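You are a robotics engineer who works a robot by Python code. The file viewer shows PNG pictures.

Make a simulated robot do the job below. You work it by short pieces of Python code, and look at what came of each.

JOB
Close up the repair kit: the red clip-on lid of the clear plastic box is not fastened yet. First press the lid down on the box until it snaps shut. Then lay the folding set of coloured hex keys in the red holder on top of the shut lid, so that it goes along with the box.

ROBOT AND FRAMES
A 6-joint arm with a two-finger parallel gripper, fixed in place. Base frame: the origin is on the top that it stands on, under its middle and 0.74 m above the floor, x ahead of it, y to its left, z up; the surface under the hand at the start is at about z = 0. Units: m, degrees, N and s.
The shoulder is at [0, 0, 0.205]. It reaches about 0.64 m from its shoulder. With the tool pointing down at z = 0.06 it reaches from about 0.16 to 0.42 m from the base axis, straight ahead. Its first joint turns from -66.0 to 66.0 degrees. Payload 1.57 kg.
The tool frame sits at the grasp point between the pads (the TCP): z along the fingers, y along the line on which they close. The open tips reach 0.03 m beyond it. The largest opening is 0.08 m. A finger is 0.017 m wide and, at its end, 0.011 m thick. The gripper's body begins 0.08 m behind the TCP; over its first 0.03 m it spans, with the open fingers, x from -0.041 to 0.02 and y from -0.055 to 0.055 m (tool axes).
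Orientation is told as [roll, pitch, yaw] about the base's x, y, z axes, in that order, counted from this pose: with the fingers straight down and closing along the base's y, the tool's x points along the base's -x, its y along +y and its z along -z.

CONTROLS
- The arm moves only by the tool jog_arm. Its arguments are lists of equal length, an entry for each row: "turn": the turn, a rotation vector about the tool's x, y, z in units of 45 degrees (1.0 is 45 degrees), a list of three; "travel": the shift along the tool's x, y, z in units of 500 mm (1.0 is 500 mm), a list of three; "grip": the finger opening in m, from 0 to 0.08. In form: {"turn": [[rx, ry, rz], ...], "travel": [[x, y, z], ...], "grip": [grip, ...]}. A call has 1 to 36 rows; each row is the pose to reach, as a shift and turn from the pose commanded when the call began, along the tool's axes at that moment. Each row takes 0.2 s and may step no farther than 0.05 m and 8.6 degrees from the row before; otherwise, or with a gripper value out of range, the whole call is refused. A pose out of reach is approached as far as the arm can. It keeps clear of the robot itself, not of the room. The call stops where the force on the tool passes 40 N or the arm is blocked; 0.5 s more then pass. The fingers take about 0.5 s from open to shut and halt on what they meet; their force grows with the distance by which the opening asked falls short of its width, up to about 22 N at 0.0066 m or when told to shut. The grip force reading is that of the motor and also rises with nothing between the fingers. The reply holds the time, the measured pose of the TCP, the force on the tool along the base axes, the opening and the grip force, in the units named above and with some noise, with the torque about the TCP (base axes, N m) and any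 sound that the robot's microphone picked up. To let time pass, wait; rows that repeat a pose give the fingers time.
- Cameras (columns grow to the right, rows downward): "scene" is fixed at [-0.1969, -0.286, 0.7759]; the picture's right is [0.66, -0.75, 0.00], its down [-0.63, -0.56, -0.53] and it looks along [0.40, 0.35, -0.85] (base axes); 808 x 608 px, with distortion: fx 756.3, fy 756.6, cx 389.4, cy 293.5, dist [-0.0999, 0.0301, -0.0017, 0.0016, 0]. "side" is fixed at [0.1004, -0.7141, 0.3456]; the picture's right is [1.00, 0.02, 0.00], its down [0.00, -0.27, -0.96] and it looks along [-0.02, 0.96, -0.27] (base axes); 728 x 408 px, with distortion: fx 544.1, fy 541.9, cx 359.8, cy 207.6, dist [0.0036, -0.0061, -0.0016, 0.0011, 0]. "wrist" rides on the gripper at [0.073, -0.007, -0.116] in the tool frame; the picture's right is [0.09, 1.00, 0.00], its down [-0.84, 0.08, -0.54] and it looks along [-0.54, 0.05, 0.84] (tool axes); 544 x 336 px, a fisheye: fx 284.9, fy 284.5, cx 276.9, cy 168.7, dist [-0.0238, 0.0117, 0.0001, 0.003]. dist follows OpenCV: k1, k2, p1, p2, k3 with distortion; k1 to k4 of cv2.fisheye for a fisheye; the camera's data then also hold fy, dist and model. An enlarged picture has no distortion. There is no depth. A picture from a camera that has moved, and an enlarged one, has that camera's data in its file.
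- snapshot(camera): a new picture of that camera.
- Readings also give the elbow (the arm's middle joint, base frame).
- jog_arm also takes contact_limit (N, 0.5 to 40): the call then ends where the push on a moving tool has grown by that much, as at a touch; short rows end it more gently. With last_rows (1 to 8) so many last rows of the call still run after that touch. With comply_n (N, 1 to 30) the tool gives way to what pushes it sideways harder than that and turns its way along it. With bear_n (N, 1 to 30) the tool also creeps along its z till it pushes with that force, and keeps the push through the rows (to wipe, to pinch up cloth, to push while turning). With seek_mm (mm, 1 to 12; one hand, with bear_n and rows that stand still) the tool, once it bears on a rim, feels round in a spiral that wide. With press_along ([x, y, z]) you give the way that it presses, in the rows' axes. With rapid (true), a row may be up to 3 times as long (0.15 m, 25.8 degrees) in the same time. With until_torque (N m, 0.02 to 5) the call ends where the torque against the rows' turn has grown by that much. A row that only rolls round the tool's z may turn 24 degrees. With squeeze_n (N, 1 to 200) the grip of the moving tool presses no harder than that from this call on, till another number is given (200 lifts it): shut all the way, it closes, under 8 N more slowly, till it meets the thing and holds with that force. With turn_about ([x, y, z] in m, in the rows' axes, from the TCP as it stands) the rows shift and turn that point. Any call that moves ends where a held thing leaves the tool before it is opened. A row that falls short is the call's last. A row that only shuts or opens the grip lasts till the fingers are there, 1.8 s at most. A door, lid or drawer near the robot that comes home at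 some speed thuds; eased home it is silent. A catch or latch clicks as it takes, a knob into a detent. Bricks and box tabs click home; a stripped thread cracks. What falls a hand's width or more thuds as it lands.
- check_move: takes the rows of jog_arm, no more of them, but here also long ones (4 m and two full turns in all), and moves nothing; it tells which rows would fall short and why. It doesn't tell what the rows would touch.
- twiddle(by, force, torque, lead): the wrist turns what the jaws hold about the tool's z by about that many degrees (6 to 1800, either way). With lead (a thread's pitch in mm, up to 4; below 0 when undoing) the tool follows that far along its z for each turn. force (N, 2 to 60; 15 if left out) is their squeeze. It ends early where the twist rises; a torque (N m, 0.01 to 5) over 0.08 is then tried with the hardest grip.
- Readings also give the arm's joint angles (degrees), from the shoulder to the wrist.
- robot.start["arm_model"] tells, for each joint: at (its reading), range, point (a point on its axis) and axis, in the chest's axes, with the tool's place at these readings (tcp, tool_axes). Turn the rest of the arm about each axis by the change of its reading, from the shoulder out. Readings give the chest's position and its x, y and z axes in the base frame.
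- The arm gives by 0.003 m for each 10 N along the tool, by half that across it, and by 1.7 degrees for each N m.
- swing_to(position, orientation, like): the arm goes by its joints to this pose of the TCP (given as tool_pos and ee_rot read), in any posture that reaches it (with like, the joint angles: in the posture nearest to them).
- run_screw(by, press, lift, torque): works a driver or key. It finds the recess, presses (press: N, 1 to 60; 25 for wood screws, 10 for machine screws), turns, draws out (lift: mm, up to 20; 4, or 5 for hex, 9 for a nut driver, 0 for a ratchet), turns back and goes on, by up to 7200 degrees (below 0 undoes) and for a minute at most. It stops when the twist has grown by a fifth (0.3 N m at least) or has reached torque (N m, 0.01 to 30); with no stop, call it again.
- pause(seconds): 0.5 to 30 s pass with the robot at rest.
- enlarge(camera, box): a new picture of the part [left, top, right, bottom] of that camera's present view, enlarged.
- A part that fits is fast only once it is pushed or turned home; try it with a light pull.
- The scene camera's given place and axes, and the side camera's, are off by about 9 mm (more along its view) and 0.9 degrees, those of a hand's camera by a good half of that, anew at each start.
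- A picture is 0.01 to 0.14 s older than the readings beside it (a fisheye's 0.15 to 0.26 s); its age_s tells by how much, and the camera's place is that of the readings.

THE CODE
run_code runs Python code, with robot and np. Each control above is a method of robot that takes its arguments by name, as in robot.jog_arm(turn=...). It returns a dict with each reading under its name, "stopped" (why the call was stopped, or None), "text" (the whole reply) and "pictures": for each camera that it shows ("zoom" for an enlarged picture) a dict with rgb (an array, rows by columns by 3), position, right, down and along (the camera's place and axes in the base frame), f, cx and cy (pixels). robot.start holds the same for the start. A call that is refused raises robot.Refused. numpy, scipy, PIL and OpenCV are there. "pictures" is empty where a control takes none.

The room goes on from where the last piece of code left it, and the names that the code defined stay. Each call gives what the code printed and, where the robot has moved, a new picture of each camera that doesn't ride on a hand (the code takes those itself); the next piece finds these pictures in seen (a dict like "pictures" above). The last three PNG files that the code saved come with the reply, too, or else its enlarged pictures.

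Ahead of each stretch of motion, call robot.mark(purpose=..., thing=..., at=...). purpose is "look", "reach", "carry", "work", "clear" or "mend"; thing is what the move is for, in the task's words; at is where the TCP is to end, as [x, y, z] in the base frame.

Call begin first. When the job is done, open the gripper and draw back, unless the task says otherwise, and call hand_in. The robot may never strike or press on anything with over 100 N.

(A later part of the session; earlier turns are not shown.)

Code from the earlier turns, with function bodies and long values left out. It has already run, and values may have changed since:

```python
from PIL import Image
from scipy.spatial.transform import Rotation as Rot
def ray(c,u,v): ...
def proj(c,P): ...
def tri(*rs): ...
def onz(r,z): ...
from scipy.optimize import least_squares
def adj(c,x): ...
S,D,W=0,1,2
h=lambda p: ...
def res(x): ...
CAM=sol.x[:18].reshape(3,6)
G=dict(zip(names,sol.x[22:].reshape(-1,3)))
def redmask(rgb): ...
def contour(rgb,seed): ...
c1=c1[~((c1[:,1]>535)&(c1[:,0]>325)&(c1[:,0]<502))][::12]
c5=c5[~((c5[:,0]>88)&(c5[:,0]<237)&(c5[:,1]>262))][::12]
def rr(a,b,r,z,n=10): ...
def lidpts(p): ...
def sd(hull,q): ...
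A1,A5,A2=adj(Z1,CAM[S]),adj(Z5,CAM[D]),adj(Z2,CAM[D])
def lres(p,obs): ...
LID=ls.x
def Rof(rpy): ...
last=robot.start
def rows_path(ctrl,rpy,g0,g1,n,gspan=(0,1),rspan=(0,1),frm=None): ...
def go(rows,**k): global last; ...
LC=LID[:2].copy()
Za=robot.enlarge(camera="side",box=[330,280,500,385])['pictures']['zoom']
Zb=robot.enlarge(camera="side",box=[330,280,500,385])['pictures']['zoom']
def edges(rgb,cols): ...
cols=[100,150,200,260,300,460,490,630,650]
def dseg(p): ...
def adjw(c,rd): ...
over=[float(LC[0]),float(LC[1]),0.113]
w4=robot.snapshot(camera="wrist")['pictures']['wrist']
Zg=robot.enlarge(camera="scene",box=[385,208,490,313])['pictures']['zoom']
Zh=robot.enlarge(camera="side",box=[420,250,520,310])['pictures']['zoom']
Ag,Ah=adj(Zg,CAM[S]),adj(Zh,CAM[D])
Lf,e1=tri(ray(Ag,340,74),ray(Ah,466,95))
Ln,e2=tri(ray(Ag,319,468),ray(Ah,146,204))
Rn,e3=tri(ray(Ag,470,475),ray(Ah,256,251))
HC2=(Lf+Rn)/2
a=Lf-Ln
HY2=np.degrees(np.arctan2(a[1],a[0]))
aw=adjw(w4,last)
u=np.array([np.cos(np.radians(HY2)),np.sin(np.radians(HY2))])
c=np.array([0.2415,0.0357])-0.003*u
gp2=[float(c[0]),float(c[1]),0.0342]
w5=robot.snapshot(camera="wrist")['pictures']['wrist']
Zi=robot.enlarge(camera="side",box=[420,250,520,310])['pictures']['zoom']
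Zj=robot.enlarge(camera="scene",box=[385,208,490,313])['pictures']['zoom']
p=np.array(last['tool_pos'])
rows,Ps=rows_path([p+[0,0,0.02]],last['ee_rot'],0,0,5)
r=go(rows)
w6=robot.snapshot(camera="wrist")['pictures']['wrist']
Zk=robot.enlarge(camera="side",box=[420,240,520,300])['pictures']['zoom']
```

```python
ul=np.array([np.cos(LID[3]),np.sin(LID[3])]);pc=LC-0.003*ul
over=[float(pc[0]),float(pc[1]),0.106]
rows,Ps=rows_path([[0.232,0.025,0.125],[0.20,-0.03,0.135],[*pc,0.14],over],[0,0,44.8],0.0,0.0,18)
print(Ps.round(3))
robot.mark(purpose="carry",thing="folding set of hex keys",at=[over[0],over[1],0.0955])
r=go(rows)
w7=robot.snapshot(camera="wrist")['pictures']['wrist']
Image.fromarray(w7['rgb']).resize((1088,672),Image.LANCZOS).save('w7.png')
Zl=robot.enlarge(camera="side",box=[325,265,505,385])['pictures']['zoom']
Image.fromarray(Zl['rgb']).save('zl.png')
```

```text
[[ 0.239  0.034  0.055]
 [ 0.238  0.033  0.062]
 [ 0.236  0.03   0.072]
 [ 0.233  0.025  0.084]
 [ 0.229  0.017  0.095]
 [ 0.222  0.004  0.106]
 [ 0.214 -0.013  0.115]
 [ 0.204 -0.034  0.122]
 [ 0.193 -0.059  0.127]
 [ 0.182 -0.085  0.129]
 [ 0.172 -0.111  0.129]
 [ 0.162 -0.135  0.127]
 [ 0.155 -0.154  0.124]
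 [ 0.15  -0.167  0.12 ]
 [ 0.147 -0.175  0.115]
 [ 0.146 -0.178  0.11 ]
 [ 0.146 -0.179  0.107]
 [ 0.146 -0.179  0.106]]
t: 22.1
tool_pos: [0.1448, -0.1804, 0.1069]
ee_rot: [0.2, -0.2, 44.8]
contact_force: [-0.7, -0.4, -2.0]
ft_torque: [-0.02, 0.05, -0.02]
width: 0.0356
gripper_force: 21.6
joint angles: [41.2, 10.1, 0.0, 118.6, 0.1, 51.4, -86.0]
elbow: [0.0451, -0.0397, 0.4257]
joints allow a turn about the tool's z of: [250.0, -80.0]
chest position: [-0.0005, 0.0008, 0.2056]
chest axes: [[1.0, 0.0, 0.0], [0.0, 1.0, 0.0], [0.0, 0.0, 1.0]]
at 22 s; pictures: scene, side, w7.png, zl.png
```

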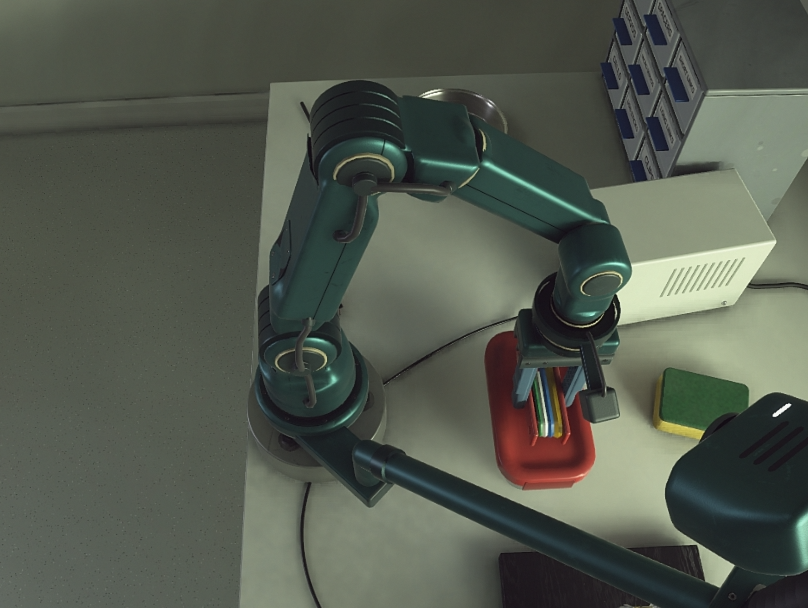

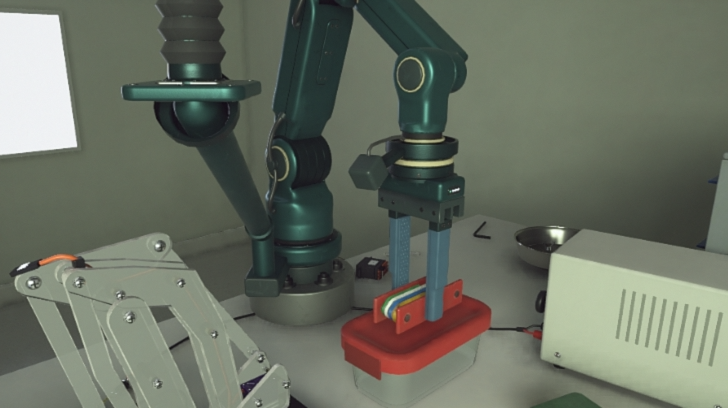

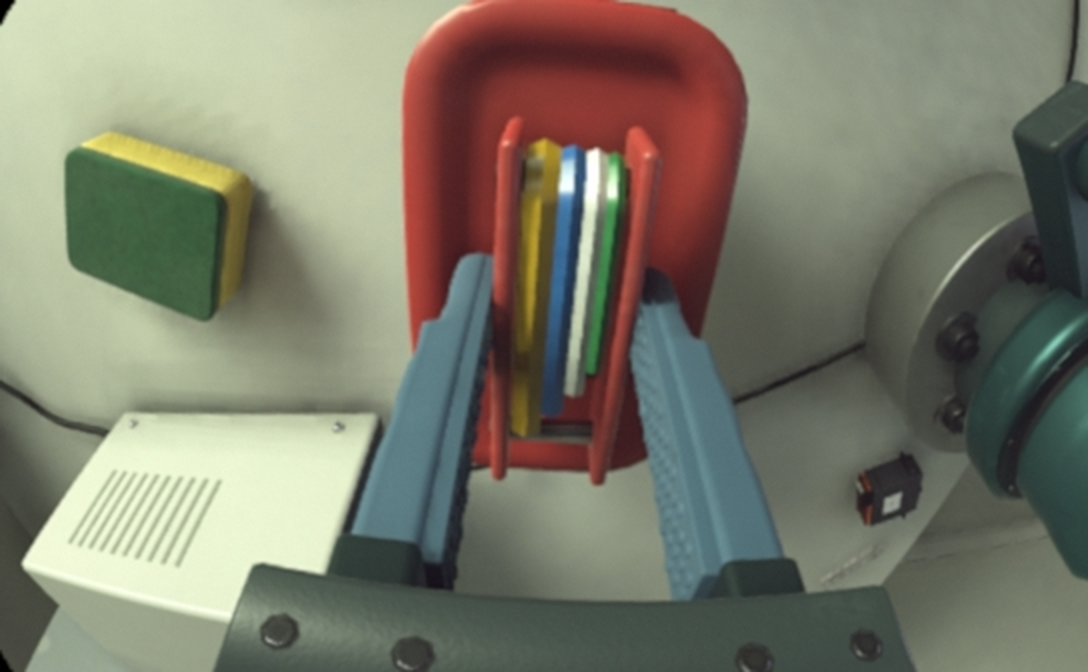

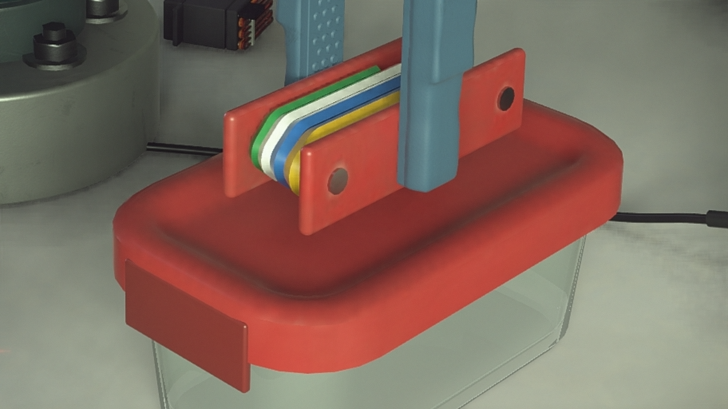

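```python
d=[.003,.006,.008,.0095,.011,.0125,.014,.0155,.017]
r=go(dict(turn=[[0,0,0]]*len(d),travel=[[0,0,float(x/.5)] for x in d],grip=[0.0]*len(d)),contact_limit=4)
Zm=robot.enlarge(camera="side",box=[325,265,505,385])['pictures']['zoom']
Image.fromarray(Zm['rgb']).resize((1456,818),Image.LANCZOS).save('zm.png')
```

```text
t: 24.1
tool_pos: [0.1465, -0.1794, 0.0977]
ee_rot: [0.2, -0.2, 44.8]
contact_force: [0.1, -0.3, -2.5]
ft_torque: [0.02, -0.01, -0.02]
width: 0.0356
gripper_force: 22.2
joint angles: [40.9, 11.5, 0.0, 120.1, 0.1, 48.5, -85.7]
elbow: [0.0521, -0.0443, 0.421]
joints allow a turn about the tool's z of: [250.0, -80.0]
chest position: [-0.0005, 0.0008, 0.2056]
chest axes: [[1.0, 0.0, 0.0], [0.0, 1.0, 0.0], [0.0, 0.0, 1.0]]
stopped in row 7: the force on the tool changed by as much as was asked; the commanded pose now lies on the row's line, as far along as the tool got
at 24 s; pictures: scene, side, zm.png
```

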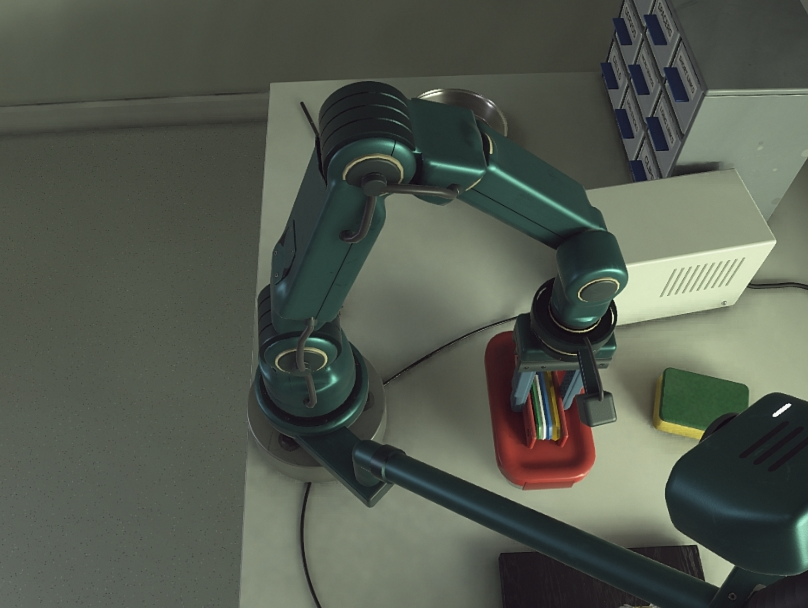

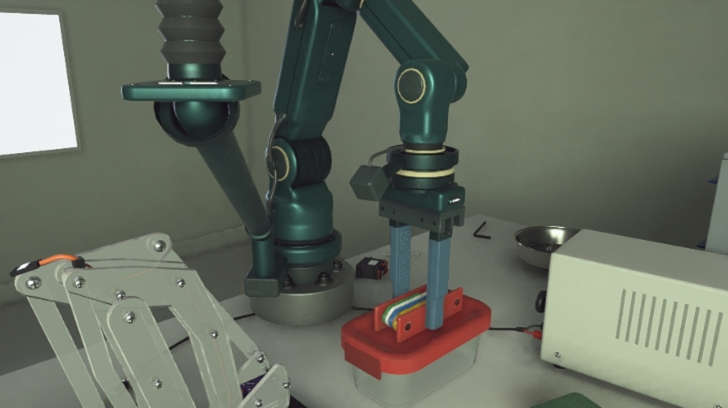

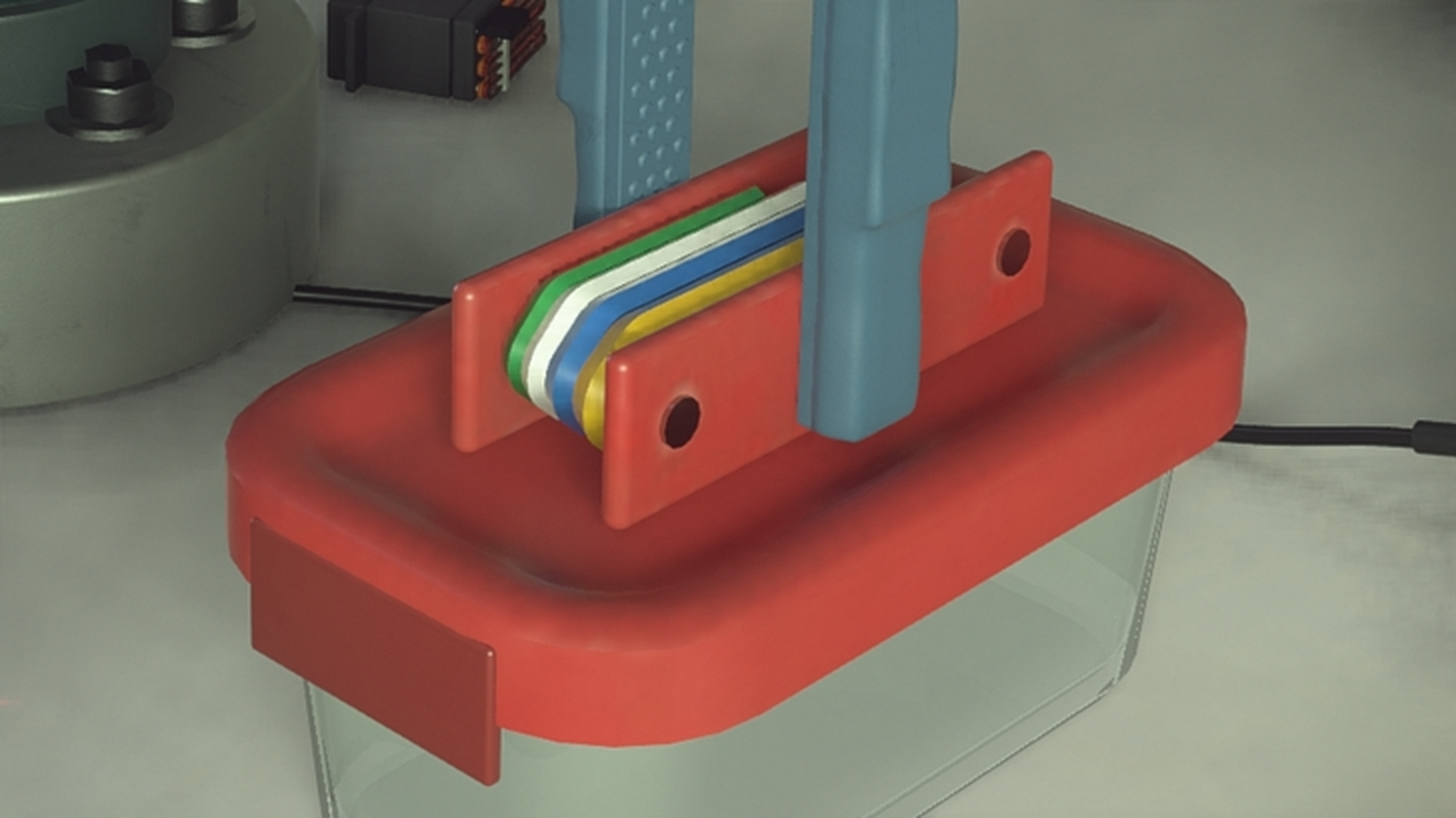

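```python
r=go(dict(turn=[[0,0,0]],travel=[[0,0,.0015/.5]],grip=[0.0]))
p=last['tool_pos']
robot.mark(purpose="clear",thing="folding set of hex keys",at=[p[0],p[1],0.21])
n=8;ts=np.arange(1,n+1)/n;up=(0.21-p[2])*ts*ts*(3-2*ts)
r=go(dict(turn=[[0,0,0]]*(n+1),travel=[[0,0,0]]+[[0,0,float(-x/.5)] for x in up],grip=[0.052,0.052,0.056,0.064,0.072,0.08,0.08,0.08,0.08]))
Zn=robot.enlarge(camera="side",box=[325,265,505,385])['pictures']['zoom']
Image.fromarray(Zn['rgb']).resize((1456,818),Image.LANCZOS).save('zn.png')
Zo=robot.enlarge(camera="scene",box=[450,310,640,500])['pictures']['zoom']
Image.fromarray(Zo['rgb']).save('zo.png')
w8=robot.snapshot(camera="wrist")['pictures']['wrist']
Image.fromarray(w8['rgb']).resize((1088,672),Image.LANCZOS).save('w8.png')
Zp=robot.enlarge(camera="side",box=[330,280,500,385])['pictures']['zoom']
print('lid lower edge vs start',(edges(Zp['rgb'],cols)-edges(Za['rgb'],cols))[:,1])
```

```text
t: 24.5
tool_pos: [0.1467, -0.1795, 0.0975]
ee_rot: [0.1, -0.1, 44.8]
contact_force: [-0.2, 0.0, 1.5]
ft_torque: [-0.07, -0.02, -0.03]
width: 0.0356
gripper_force: 22.3
joint angles: [40.8, 11.5, 0.0, 120.3, 0.0, 48.3, -85.6]
elbow: [0.0522, -0.0448, 0.4228]
joints allow a turn about the tool's z of: [250.0, -80.0]
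chest position: [-0.0005, 0.0008, 0.2056]
chest axes: [[1.0, 0.0, 0.0], [0.0, 1.0, 0.0], [0.0, 0.0, 1.0]]
t: 27.0
tool_pos: [0.146, -0.1807, 0.2089]
ee_rot: [-0.2, 0.0, 44.8]
contact_force: [-0.5, -0.4, -0.1]
ft_torque: [-0.02, -0.03, 0.02]
width: 0.08
gripper_force: 0.0
joint angles: [40.8, 2.6, 0.0, 96.6, 0.0, 80.7, -85.6]
elbow: [0.0227, -0.0218, 0.4277]
joints allow a turn about the tool's z of: [250.0, -80.0]
chest position: [-0.0005, 0.0008, 0.2056]
chest axes: [[1.0, 0.0, 0.0], [0.0, 1.0, 0.0], [0.0, 0.0, 1.0]]
Traceback (most recent call last):
  File "code21", line 14, in <module>
    print('lid lower edge vs start',(edges(Zp['rgb'],cols)-edges(Za['rgb'],cols))[:,1])
                                     ~~~~~^^^^^^^^^^^^^^^^
  File "code10", line 3, in edges
    m=redmask(rgb);return np.array([[np.where(m[:,c])[0].min(),np.where(m[:,c])[0].max()] for c in cols])
                                     ~~~~~~~~~~~~~~~~~~~~~~~^^
ValueError: zero-size array to reduction operation minimum which has no identity
at 27 s; pictures: scene, side, zn.png, zo.png, w8.png
```

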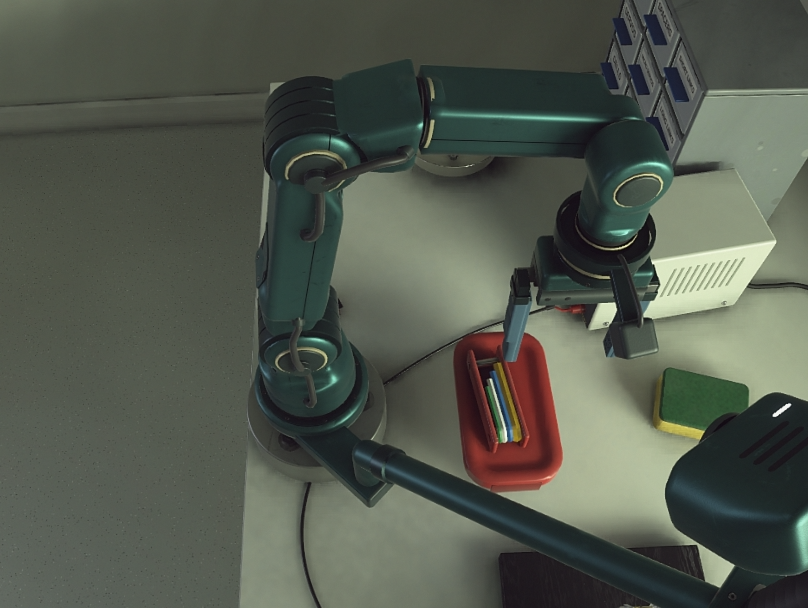

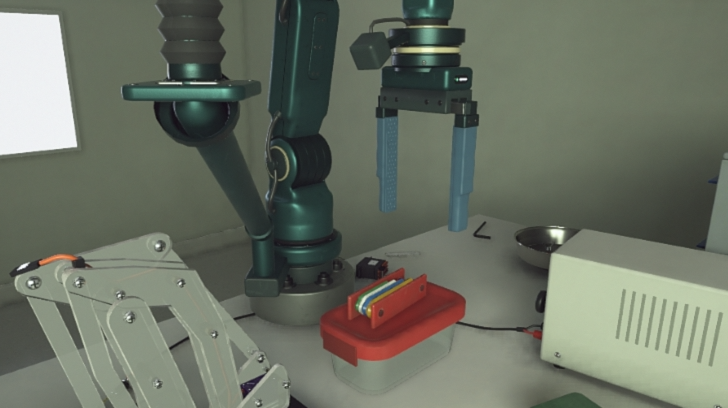

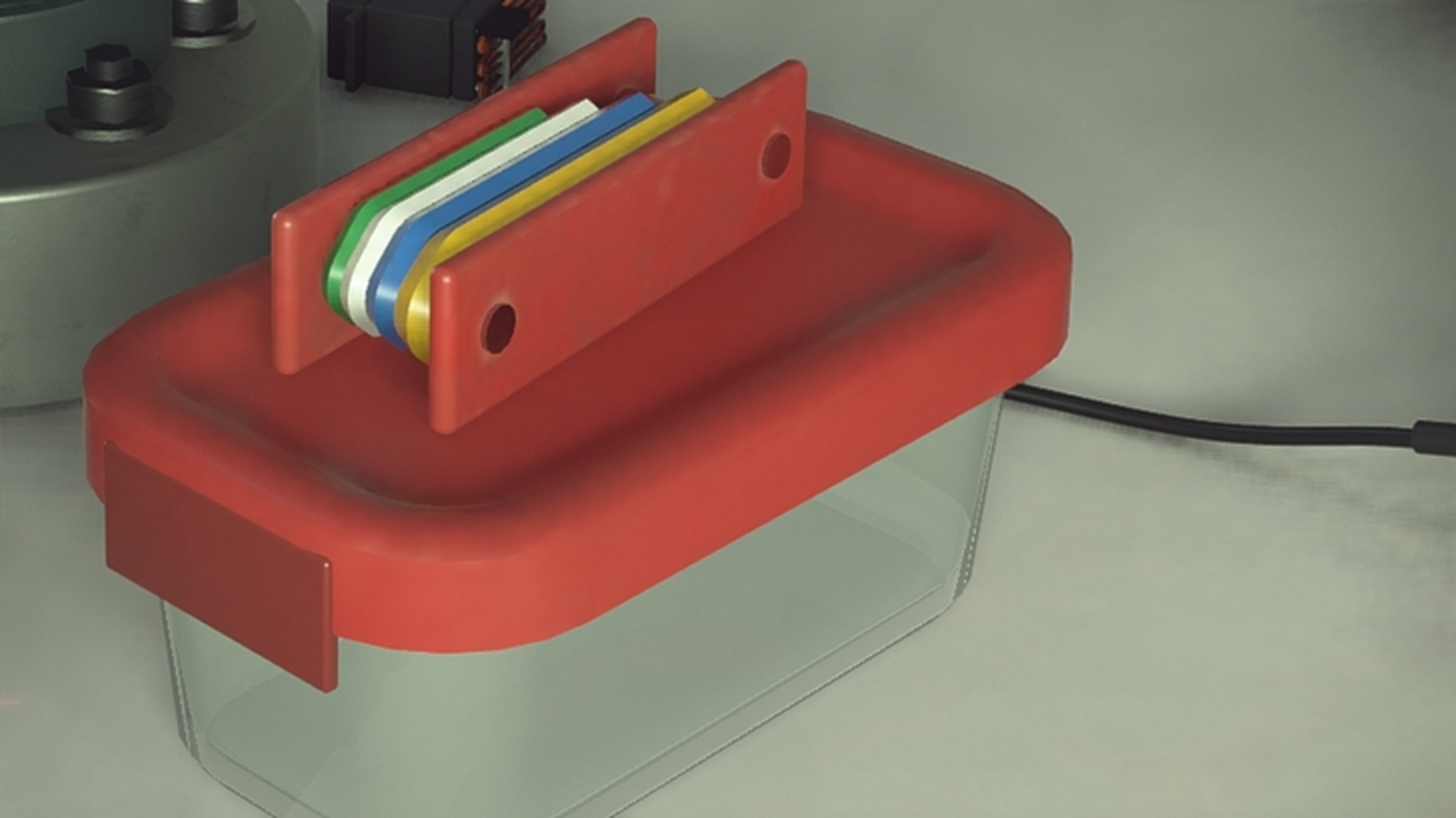

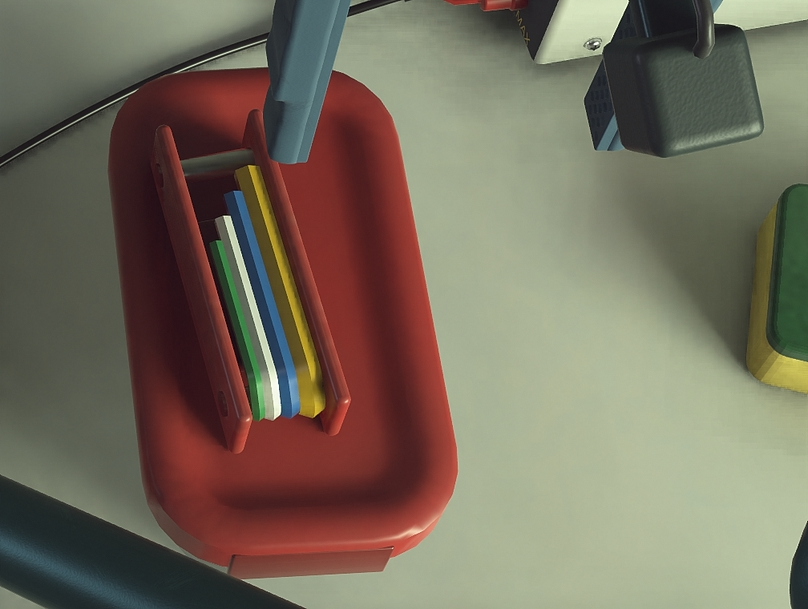

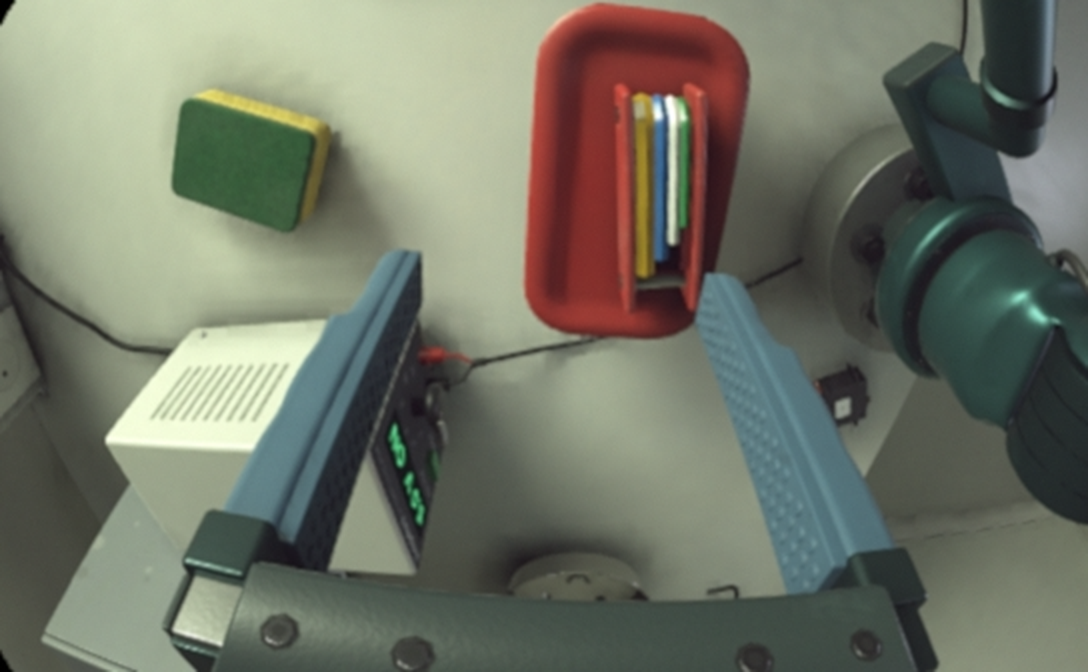

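```python
Zq=robot.enlarge(camera="side",box=[305,262,485,400])['pictures']['zoom']
An,Ao,Aq=adj(Zn,CAM[D]),adj(Zo,CAM[S]),adj(Zq,CAM[D])
print('tab now')
for n_,a,b in [('tab1',(232,554),(106,441)),('tab2',(392,548),(329,561)),('tab3',(228,578),(107,565)),('tab4',(384,571),(330,691))]:
    t=tri(ray(Ao,*a),ray(An,*h(b)));print(t,(t[0]-G[n_]).round(4))
H={}
for n_,a,b in [('Lf',(163,127),(647,21)),('Ln',(243,421),(286,217)),('Rf',(255,112),(797,64)),('Rn',(343,402),(444,272))]:
    H[n_],e=tri(ray(Ao,*a),ray(An,*h(b)));print(n_,H[n_],e)
# lid pose from outlines, shape fixed
def fitpose(obs,x0):
    def f(x):
        p=LID.copy();p[[0,1,2,3,10,11]]=x;return lres(p,obs)
    s=least_squares(f,x0,x_scale=.01,loss='cauchy',f_scale=1.5);return s.x,np.median(abs(s.fun))
x00=LID[[0,1,2,3,10,11]]
print('start',*fitpose([(A1,c1),(A5,c5)],x00))
co=contour(Zo['rgb'],None);co=co[~((co[:,1]>543)&(co[:,0]>222)&(co[:,0]<395))];co=co[~((co[:,1]<170)&(co[:,0]>258)&(co[:,0]<336))][::8]
cn=contour(Zn['rgb'],None);cn=cn[~((cn[:,0]>132)&(cn[:,0]<408)&(cn[:,1]<190))];cn=cn[~((cn[:,0]>49)&(cn[:,0]<172)&(cn[:,1]>245))][::8]
xn,e=fitpose([(Ao,co),(An,cn)],x00+[-.024,.022,-.001,0,0,0]);print('now',xn,e,'shift',np.linalg.norm(xn[:2]-x00[:2]),np.degrees(xn[3:]-x00[3:]))
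Rl=Rot.from_euler('z',xn[3])
for k,v in H.items(): print(k,Rl.inv().apply(v-[xn[0],xn[1],0]).round(4))
Image.fromarray(Zq['rgb']).resize((1456,818),Image.LANCZOS).save('zq.png')
a=robot.start['pictures']['scene']['rgb'].astype(int);b=robot.snapshot(camera='scene')['pictures']['scene']['rgb'].astype(int)
Image.fromarray(np.clip(abs(a-b)*3,0,255).astype(np.uint8)).save('diff.png')
```

```text
tab now
(array([ 0.0468, -0.1959,  0.0616]), [0.0003, 0.0003]) [-0.0236  0.0225 -0.0011]
(array([ 0.0818, -0.231 ,  0.0615]), [0.0002, 0.0002]) [-0.0234  0.0229 -0.0012]
(array([ 0.0468, -0.1971,  0.0409]), [0.0004, 0.0004]) [-0.0235  0.0221 -0.0008]
(array([ 0.082 , -0.2319,  0.0408]), [0.0002, 0.0002]) [-0.0233  0.0225 -0.001 ]
Lf [ 0.1348 -0.0948  0.0906] [0.0, 0.0]
Ln [ 0.0731 -0.1761  0.0899] [0.0006, 0.0006]
Rf [ 0.1596 -0.1136  0.0905] [0.0001, 0.0001]
Rn [ 0.0982 -0.1951  0.09  ] [0.0004, 0.0004]
start [ 0.14763896 -0.17707236  0.05130508  0.78170625  0.00665176 -0.00080562] 0.35167342025544635
now [ 0.12369864 -0.15391259  0.05024099  0.79114786  0.00633991 -0.00179746] 0.38719500419376374 shift 0.0333168707487338 [ 0.52457865 -0.02078444 -0.063182  ]
Lf [0.0498 0.0337 0.0906]
Ln [-0.0514  0.0204  0.0899]
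Rf [0.0539 0.0028 0.0905]
Rn [-0.0472 -0.0108  0.09  ]
at 27 s; pictures: zq.png, diff.png
```

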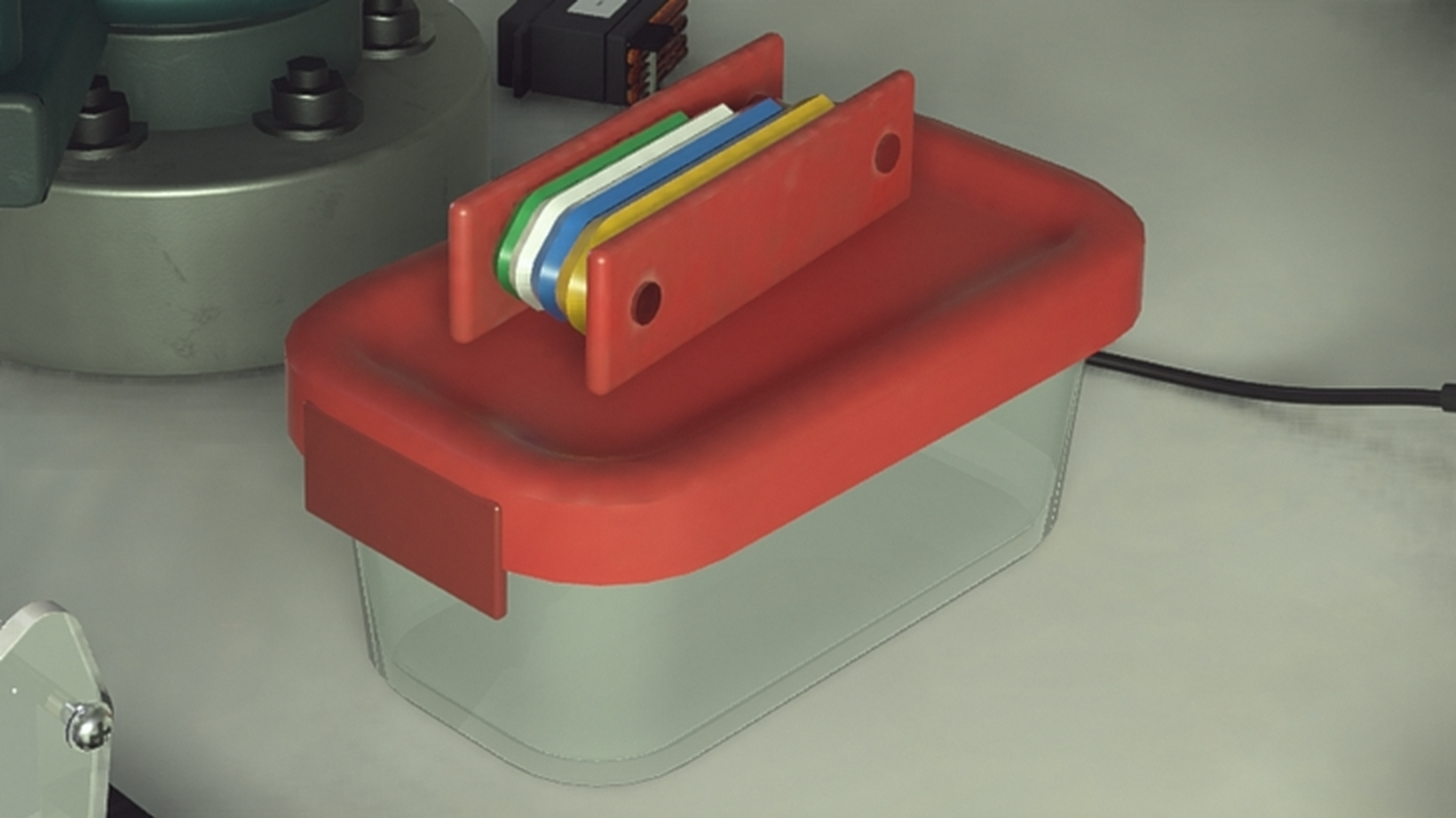

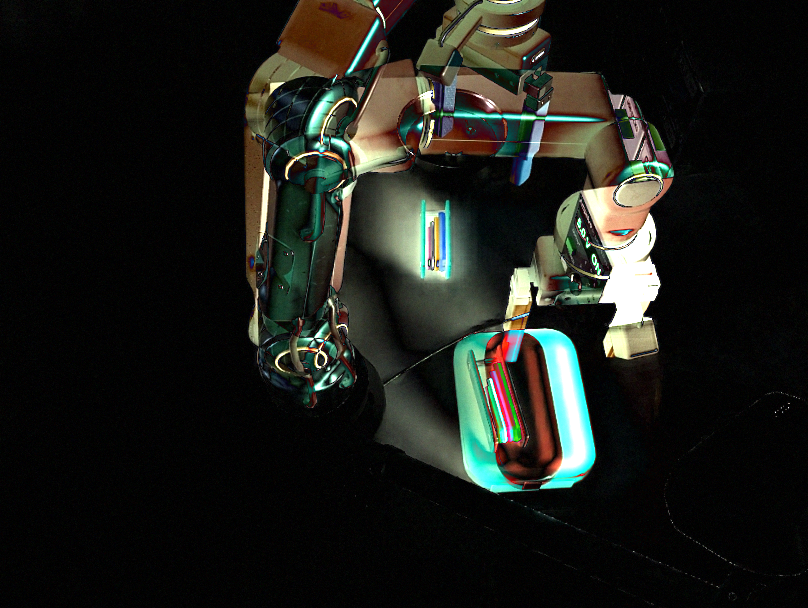

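```python
cb=contour(Zb['rgb'],None);cb=cb[~((cb[:,0]>500)&(cb[:,1]<75))];cb=cb[~((cb[:,0]>88)&(cb[:,0]<237)&(cb[:,1]>262))];cb=cb[~((cb[:,0]>318)&(cb[:,0]<448)&(cb[:,1]<190))][::8]
def zfit(c,q,base):
    def f(x):
        p=LID.copy();p[[0,1,2,3,10,11]]=base;p[2]+=x[0];return lres(p,[(c,q)])
    return least_squares(f,[0],x_scale=.01,loss='cauchy',f_scale=1.5).x[0]
print('before',zfit(A5,c5,x00),'after snap',zfit(A5,cb,x00),'now',xn[2]-x00[2])
Zr=robot.enlarge(camera="side",box=[325,265,505,385])['pictures']['zoom']
cs=[60,120,200,300,380,450,520];print((edges(Zr['rgb'],cs)-edges(Zn['rgb'],cs)).T)
```

```text
before 1.0186860113898382e-05 after snap -0.0013355356885062948 now -0.0010680155522639762
[[0 0 0 0 0 0 0]
 [0 0 0 0 0 0 0]]
at 27 s; pictures: 065_zoom.png
```

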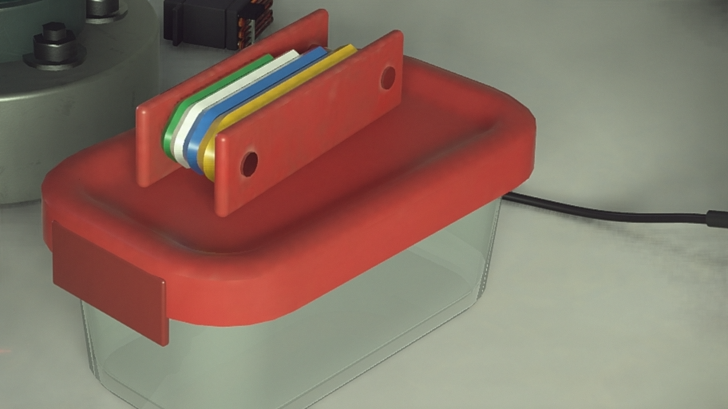

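Request:
hand_in()

```text
Handed in.
```

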